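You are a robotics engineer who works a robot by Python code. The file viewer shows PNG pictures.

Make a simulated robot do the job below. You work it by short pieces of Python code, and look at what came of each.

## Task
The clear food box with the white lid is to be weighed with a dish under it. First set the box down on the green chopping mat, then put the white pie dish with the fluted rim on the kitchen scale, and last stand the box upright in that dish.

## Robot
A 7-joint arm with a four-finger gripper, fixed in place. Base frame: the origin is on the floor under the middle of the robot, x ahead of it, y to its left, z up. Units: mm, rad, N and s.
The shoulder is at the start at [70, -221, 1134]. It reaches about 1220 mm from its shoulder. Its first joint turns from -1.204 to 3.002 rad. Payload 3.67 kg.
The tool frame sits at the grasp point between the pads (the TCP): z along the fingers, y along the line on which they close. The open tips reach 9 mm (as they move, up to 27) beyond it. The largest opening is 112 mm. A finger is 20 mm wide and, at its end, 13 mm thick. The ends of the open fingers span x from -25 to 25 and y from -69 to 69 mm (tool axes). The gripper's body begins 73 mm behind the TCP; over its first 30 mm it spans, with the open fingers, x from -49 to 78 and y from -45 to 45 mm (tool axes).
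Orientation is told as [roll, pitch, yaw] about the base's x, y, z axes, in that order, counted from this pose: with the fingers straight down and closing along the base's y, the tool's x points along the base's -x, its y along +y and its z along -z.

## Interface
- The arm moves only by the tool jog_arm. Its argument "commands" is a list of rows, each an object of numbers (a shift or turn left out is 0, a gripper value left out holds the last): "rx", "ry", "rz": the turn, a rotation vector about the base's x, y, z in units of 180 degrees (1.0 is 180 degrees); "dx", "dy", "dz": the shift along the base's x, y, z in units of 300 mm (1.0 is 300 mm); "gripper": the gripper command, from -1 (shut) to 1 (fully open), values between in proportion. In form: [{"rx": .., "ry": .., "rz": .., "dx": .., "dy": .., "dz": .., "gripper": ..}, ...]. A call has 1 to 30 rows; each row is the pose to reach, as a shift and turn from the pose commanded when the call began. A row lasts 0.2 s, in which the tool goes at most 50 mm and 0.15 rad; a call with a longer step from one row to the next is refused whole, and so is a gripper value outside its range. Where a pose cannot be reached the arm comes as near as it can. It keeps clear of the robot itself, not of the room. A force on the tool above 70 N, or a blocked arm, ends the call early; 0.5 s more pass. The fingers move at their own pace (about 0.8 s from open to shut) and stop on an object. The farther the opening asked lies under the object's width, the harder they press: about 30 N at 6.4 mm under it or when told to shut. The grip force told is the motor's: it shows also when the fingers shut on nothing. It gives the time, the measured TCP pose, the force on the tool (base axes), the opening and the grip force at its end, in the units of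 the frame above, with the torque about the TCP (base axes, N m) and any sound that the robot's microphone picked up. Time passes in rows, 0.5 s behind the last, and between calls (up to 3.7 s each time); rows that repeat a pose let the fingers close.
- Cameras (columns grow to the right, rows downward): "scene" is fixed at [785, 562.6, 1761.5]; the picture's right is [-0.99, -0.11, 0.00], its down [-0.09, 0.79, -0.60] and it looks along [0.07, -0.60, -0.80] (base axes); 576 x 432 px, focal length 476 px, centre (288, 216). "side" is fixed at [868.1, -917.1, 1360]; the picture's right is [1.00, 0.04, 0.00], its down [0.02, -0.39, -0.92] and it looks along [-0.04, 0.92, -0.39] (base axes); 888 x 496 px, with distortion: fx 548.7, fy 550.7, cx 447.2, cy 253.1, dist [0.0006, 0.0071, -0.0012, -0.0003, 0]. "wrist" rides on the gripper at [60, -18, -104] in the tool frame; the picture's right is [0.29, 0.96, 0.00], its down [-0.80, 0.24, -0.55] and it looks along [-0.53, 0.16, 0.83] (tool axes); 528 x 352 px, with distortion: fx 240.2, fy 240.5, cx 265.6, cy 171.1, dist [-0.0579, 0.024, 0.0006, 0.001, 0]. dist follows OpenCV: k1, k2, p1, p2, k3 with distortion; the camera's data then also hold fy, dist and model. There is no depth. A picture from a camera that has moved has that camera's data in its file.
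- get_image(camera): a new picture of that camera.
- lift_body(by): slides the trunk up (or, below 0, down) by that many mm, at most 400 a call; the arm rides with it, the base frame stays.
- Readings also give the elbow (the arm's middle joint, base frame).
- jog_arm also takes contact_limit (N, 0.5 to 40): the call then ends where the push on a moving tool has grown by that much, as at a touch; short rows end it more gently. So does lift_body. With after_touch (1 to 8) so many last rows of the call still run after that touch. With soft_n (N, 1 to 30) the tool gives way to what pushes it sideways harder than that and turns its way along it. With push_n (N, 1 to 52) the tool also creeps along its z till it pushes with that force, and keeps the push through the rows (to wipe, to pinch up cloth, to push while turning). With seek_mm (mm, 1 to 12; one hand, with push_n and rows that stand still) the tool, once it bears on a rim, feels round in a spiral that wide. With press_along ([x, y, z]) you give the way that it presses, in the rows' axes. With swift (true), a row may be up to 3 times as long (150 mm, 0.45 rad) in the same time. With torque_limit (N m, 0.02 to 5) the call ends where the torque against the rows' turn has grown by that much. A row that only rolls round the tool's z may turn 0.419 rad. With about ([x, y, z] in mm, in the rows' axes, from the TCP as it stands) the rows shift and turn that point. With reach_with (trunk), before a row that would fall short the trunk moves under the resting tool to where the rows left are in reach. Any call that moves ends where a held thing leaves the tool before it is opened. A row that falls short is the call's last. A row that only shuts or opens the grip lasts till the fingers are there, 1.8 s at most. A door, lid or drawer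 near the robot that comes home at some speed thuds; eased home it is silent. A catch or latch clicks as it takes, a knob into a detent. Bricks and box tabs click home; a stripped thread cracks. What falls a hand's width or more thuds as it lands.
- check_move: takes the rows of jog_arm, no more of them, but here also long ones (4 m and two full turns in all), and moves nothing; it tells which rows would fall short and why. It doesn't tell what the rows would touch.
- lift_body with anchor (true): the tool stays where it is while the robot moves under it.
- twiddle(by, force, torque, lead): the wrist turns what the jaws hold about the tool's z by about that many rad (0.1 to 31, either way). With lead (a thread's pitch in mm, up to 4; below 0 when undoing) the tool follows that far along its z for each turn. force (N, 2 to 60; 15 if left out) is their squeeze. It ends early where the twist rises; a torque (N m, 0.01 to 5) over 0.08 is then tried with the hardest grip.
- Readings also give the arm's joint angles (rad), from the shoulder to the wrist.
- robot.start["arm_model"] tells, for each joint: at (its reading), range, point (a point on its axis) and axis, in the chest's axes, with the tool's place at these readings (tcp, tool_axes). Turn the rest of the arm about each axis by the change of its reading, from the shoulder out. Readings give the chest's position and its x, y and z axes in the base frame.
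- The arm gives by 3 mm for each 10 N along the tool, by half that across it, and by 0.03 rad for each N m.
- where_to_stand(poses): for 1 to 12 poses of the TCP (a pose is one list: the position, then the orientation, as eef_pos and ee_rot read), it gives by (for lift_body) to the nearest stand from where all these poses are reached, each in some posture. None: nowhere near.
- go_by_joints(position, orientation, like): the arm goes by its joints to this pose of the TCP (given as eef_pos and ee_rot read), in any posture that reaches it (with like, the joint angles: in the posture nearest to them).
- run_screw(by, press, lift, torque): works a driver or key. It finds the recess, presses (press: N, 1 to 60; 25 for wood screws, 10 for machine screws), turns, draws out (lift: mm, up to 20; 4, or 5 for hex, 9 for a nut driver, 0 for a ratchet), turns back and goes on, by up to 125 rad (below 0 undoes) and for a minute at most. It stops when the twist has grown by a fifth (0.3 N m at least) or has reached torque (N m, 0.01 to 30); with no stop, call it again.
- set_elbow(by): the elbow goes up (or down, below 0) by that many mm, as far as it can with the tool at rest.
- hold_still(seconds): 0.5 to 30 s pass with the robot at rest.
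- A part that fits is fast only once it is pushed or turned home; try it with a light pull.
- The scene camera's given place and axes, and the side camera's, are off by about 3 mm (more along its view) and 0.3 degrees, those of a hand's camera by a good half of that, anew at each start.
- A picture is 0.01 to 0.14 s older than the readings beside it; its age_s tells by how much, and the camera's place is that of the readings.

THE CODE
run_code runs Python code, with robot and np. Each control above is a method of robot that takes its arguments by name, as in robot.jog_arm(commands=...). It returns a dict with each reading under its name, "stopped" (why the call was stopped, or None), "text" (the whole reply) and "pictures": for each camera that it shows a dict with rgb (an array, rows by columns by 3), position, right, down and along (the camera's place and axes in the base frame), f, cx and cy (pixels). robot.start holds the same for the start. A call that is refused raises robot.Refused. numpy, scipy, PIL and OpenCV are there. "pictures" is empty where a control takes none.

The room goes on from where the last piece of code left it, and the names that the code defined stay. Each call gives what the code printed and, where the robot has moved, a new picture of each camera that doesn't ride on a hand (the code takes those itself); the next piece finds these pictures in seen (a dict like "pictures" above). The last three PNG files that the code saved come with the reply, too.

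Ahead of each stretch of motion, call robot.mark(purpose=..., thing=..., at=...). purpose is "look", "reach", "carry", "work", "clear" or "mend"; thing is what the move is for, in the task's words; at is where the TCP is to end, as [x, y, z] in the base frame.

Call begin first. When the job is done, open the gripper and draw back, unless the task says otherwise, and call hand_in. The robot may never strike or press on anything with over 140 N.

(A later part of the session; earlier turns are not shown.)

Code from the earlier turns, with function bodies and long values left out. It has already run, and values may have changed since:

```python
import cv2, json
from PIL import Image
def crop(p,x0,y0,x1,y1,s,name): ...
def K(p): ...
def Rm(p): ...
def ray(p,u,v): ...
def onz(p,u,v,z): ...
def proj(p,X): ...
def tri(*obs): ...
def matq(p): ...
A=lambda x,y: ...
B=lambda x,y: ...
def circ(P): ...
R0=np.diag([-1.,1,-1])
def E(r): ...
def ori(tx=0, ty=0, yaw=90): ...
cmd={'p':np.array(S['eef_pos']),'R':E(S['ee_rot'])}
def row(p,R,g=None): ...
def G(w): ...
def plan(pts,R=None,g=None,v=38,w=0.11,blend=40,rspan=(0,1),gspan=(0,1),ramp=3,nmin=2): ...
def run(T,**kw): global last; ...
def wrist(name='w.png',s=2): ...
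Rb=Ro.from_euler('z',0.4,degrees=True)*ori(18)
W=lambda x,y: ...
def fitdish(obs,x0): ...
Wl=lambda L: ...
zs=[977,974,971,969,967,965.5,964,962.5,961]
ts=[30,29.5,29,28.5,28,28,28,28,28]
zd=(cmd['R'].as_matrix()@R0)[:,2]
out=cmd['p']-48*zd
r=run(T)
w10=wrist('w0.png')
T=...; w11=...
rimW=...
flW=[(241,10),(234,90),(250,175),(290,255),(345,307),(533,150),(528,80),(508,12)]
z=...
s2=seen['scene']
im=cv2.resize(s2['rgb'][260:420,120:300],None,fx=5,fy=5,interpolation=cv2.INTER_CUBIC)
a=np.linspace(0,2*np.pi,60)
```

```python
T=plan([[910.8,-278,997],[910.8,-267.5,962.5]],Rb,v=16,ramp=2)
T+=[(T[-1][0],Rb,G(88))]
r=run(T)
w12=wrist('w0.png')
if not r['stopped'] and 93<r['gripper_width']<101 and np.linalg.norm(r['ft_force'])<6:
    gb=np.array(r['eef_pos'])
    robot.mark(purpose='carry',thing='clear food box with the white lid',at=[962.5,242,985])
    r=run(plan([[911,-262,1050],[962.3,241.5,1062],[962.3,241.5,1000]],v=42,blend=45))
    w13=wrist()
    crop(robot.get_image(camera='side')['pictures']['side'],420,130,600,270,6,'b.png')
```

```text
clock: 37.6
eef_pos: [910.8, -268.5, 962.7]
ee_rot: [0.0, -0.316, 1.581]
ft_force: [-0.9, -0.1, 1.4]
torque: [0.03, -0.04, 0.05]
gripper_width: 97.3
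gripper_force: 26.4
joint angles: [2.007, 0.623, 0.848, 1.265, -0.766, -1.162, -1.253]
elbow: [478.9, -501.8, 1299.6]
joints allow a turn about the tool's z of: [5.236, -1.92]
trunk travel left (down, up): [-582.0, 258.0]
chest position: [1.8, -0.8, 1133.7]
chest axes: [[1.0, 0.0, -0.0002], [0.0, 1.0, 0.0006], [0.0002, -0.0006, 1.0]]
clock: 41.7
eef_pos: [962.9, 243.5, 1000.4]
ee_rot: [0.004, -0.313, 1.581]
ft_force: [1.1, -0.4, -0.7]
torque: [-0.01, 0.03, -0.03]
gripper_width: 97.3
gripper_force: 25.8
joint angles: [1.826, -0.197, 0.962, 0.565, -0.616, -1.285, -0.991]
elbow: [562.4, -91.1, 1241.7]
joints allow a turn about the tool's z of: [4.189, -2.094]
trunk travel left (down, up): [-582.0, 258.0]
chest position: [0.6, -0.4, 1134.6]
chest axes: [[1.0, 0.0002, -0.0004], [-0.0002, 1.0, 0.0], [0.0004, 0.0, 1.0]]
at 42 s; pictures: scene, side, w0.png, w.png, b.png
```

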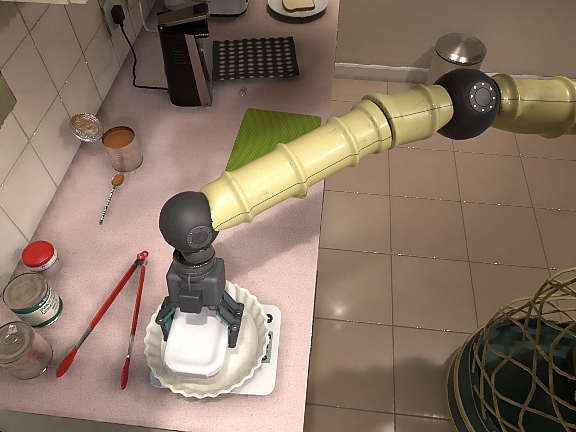

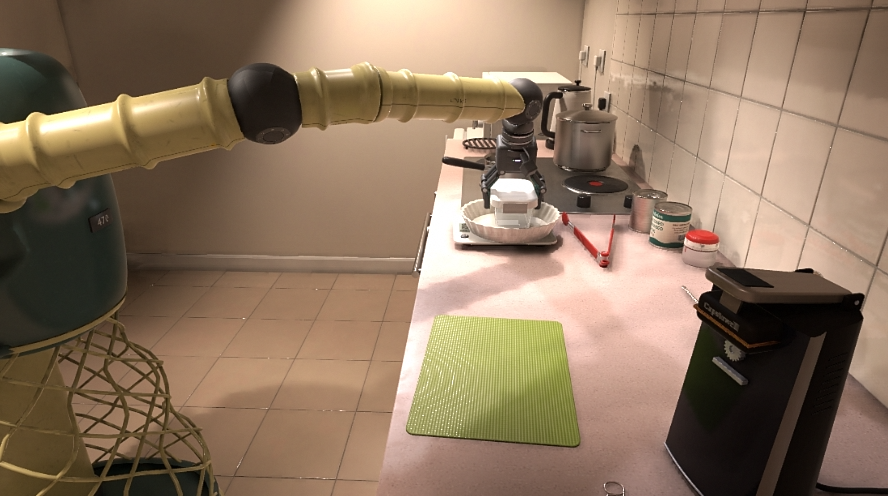

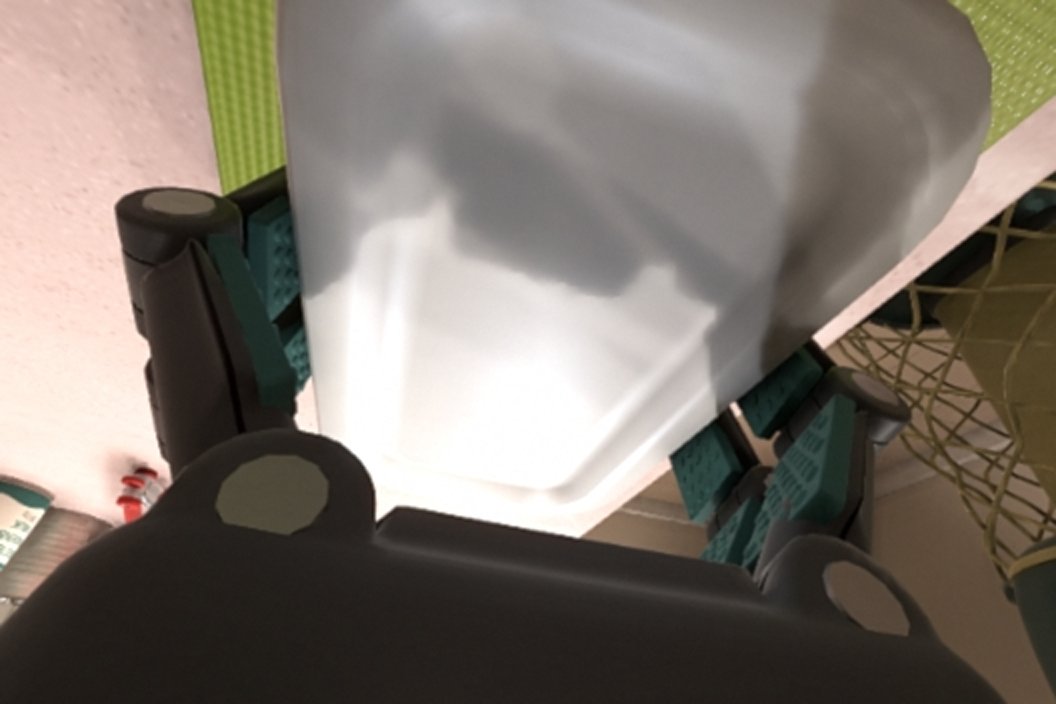

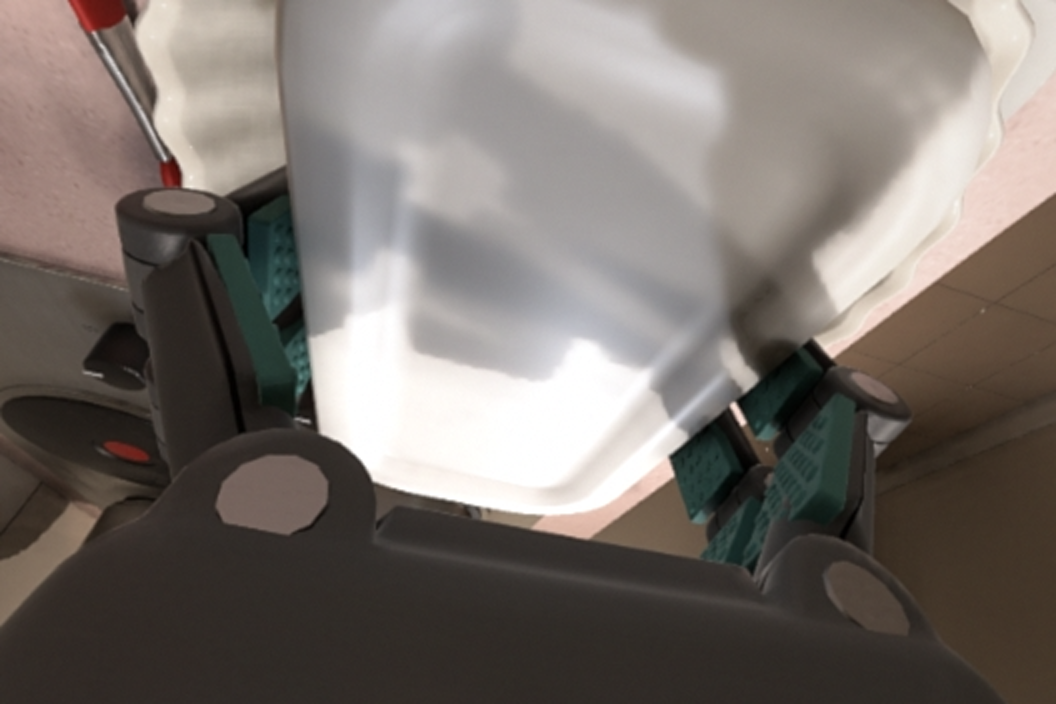

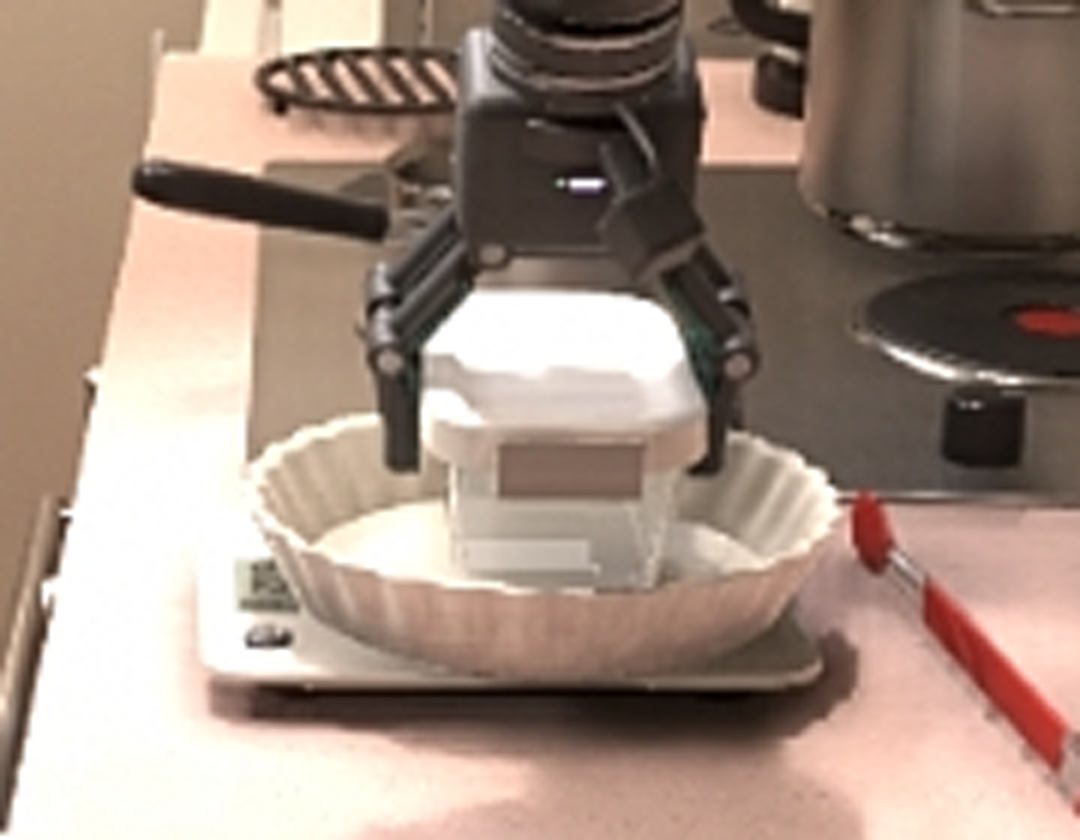

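```python
r=run([(np.array([962.3,241,z]),Rb,cmd['g']) for z in (996,992,989,987,985,983,981,979)],contact_limit=3.5)
w14=wrist()
```

```text
clock: 43.8
eef_pos: [963.2, 242.8, 983.5]
ee_rot: [0.004, -0.313, 1.581]
ft_force: [-0.3, 0.1, -1.0]
torque: [-0.01, -0.04, 0.0]
gripper_width: 97.3
gripper_force: 26.1
joint angles: [1.812, -0.195, 0.953, 0.574, -0.616, -1.265, -0.993]
elbow: [565.6, -90.2, 1233.6]
joints allow a turn about the tool's z of: [4.189, -2.094]
trunk travel left (down, up): [-582.0, 258.0]
chest position: [0.5, -0.5, 1134.6]
chest axes: [[1.0, 0.0, -0.0003], [0.0, 1.0, 0.0], [0.0003, 0.0, 1.0]]
stopped in row 7: the force on the tool changed by as much as was asked; the commanded pose now lies on the row's line, as far along as the tool got
at 44 s; pictures: scene, side, w.png
```

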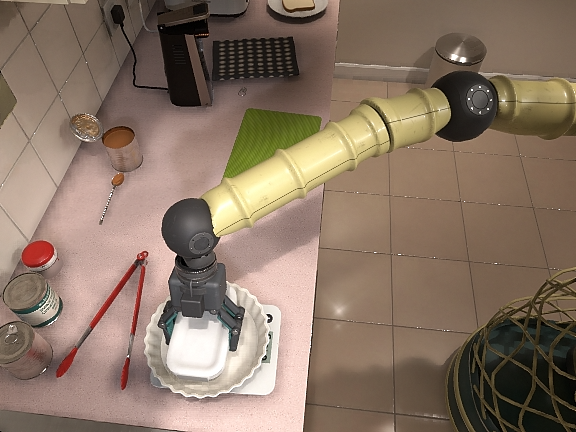

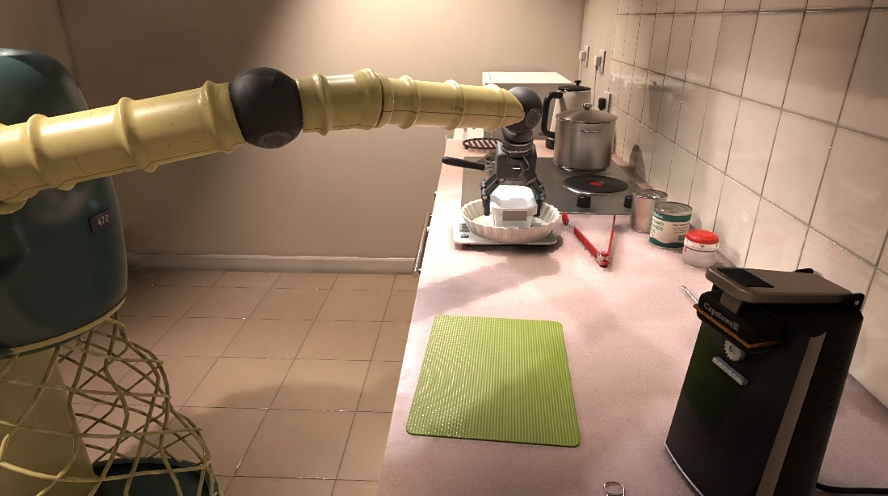

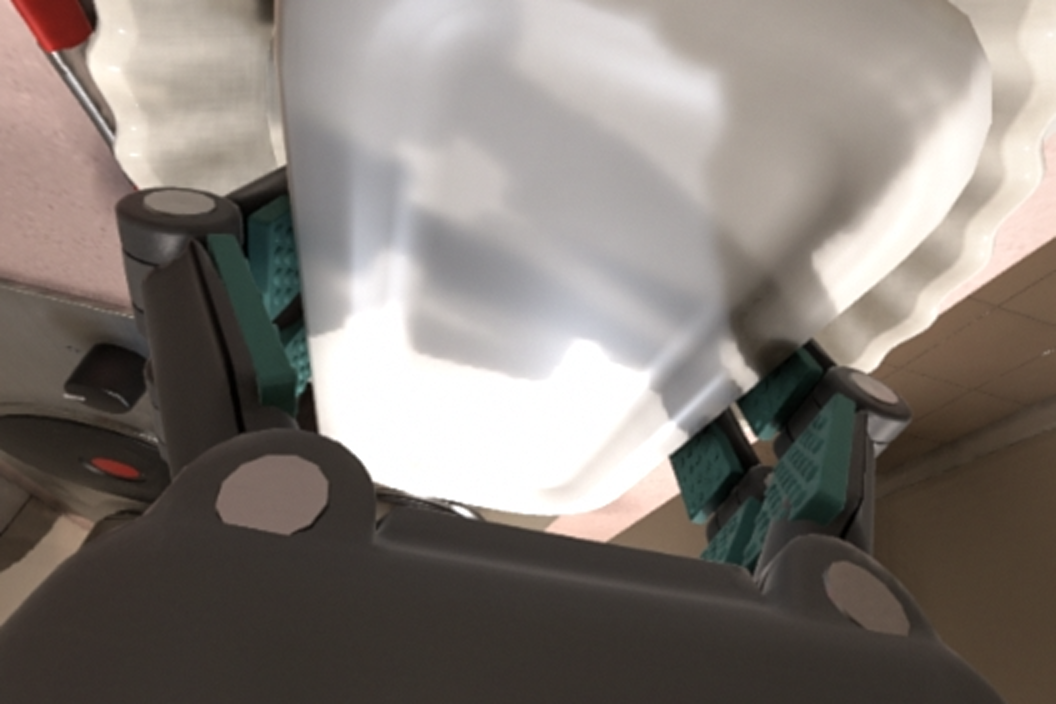

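```python
robot.mark(purpose='clear',thing='clear food box with the white lid',at=[830,170,1130])
T=[(cmd['p'].copy(),cmd['R'],1.0)];cmd['g']=1.0
T+=plan([[963.2,215,1085],[830,170,1130]],v=38,blend=45)
run(T)
w15=wrist()
crop(robot.get_image(camera='side')['pictures']['side'],420,150,600,280,6,'b.png')
crop(robot.get_image(camera='scene')['pictures']['scene'],110,250,310,420,5,'a.png')
```

```text
clock: 47.1
eef_pos: [829.2, 169.4, 1129.2]
ee_rot: [0.004, -0.313, 1.581]
ft_force: [-0.9, 0.6, -0.4]
torque: [0.03, -0.02, 0.02]
gripper_width: 112.0
gripper_force: 0.1
joint angles: [2.189, 0.103, 0.969, 1.257, -0.581, -1.126, -0.784]
elbow: [505.1, -243.8, 1420.7]
joints allow a turn about the tool's z of: [3.316, -2.443]
trunk travel left (down, up): [-582.0, 258.0]
chest position: [0.4, -0.6, 1134.7]
chest axes: [[1.0, -0.0001, -0.0002], [0.0001, 1.0, 0.0001], [0.0002, -0.0001, 1.0]]
at 47 s; pictures: scene, side, w.png, b.png, a.png
```

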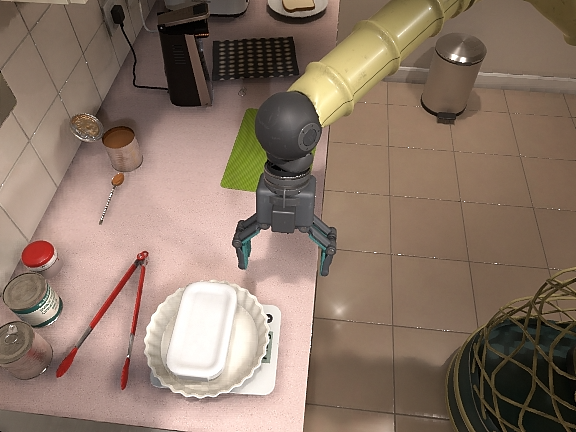

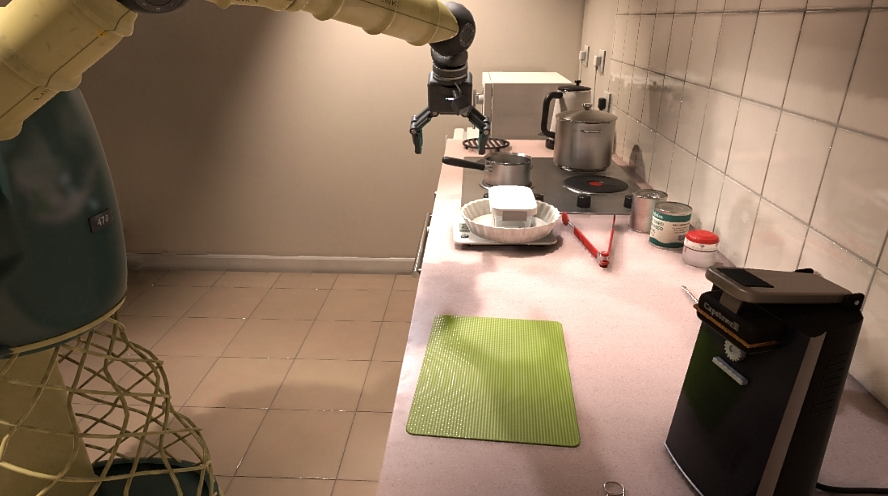

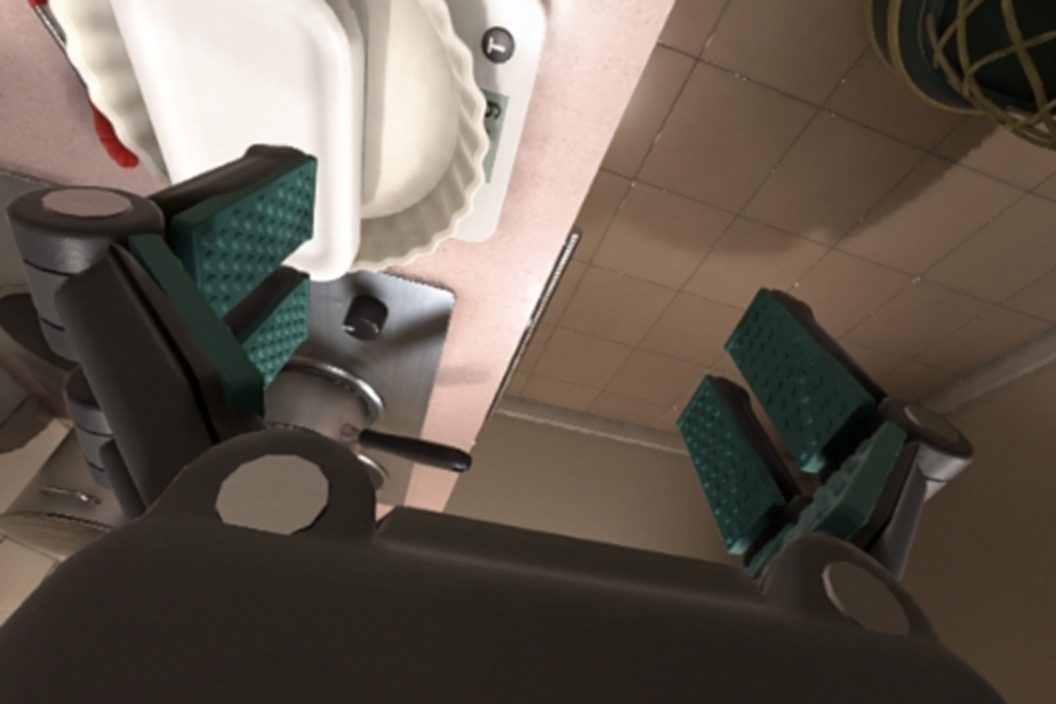

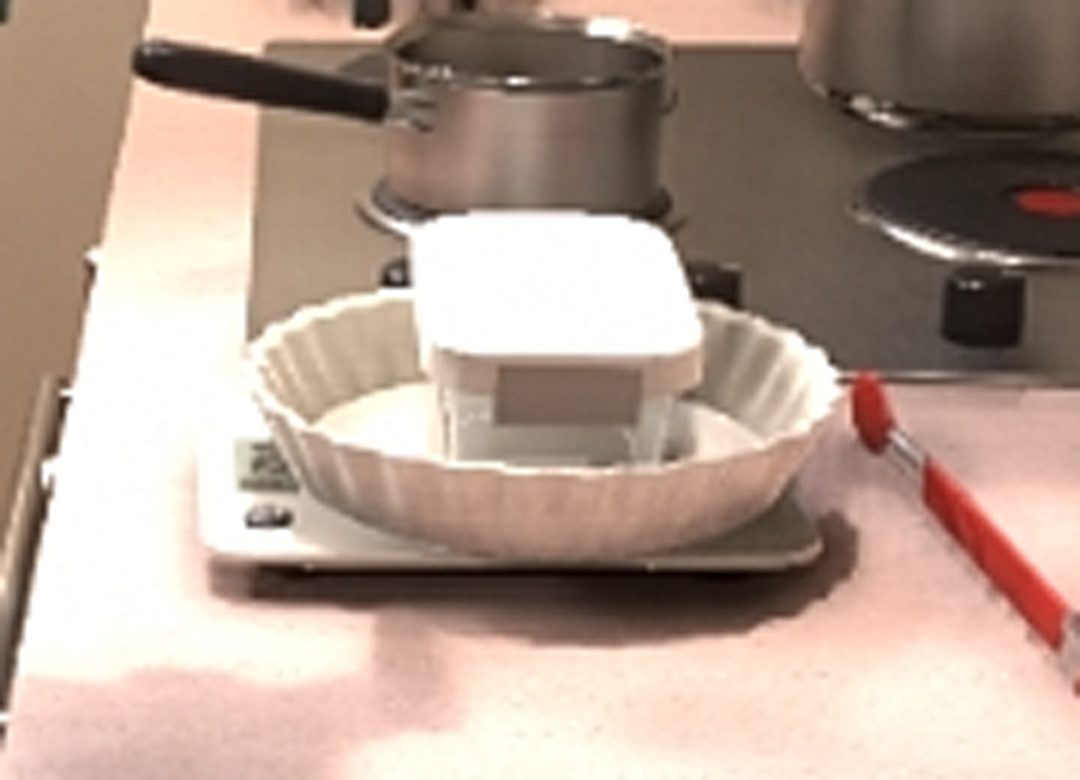

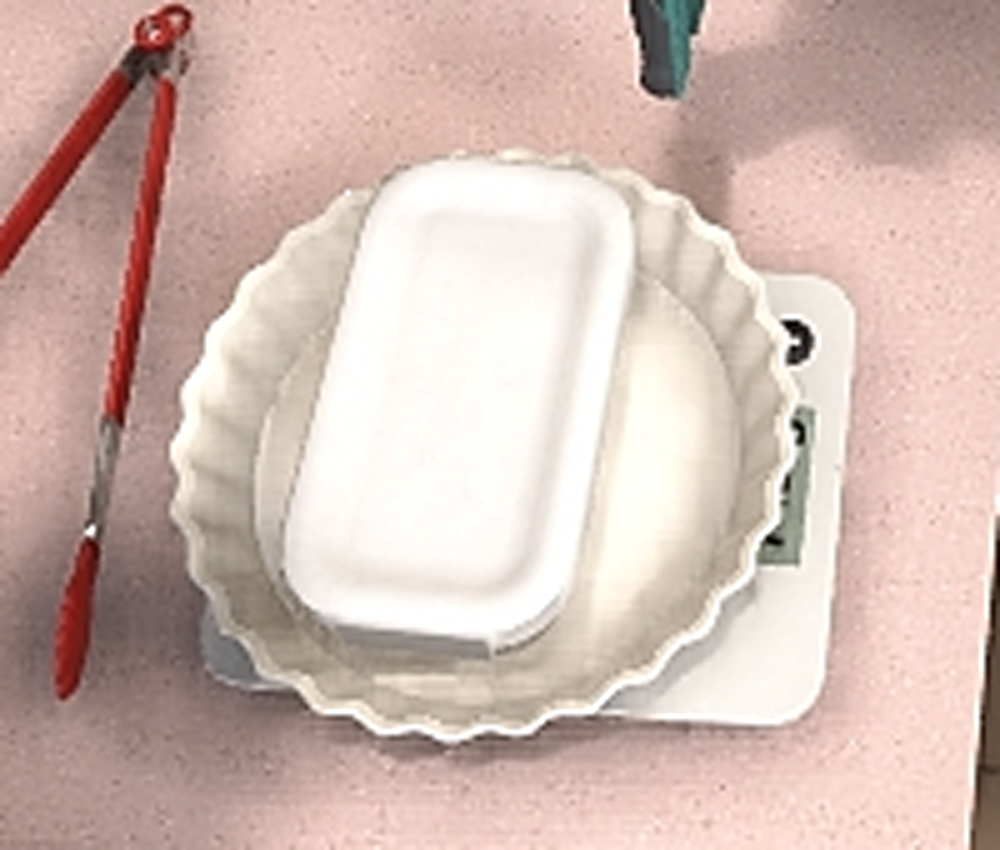

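Request:
hand_in()

```text
Handed in.
```

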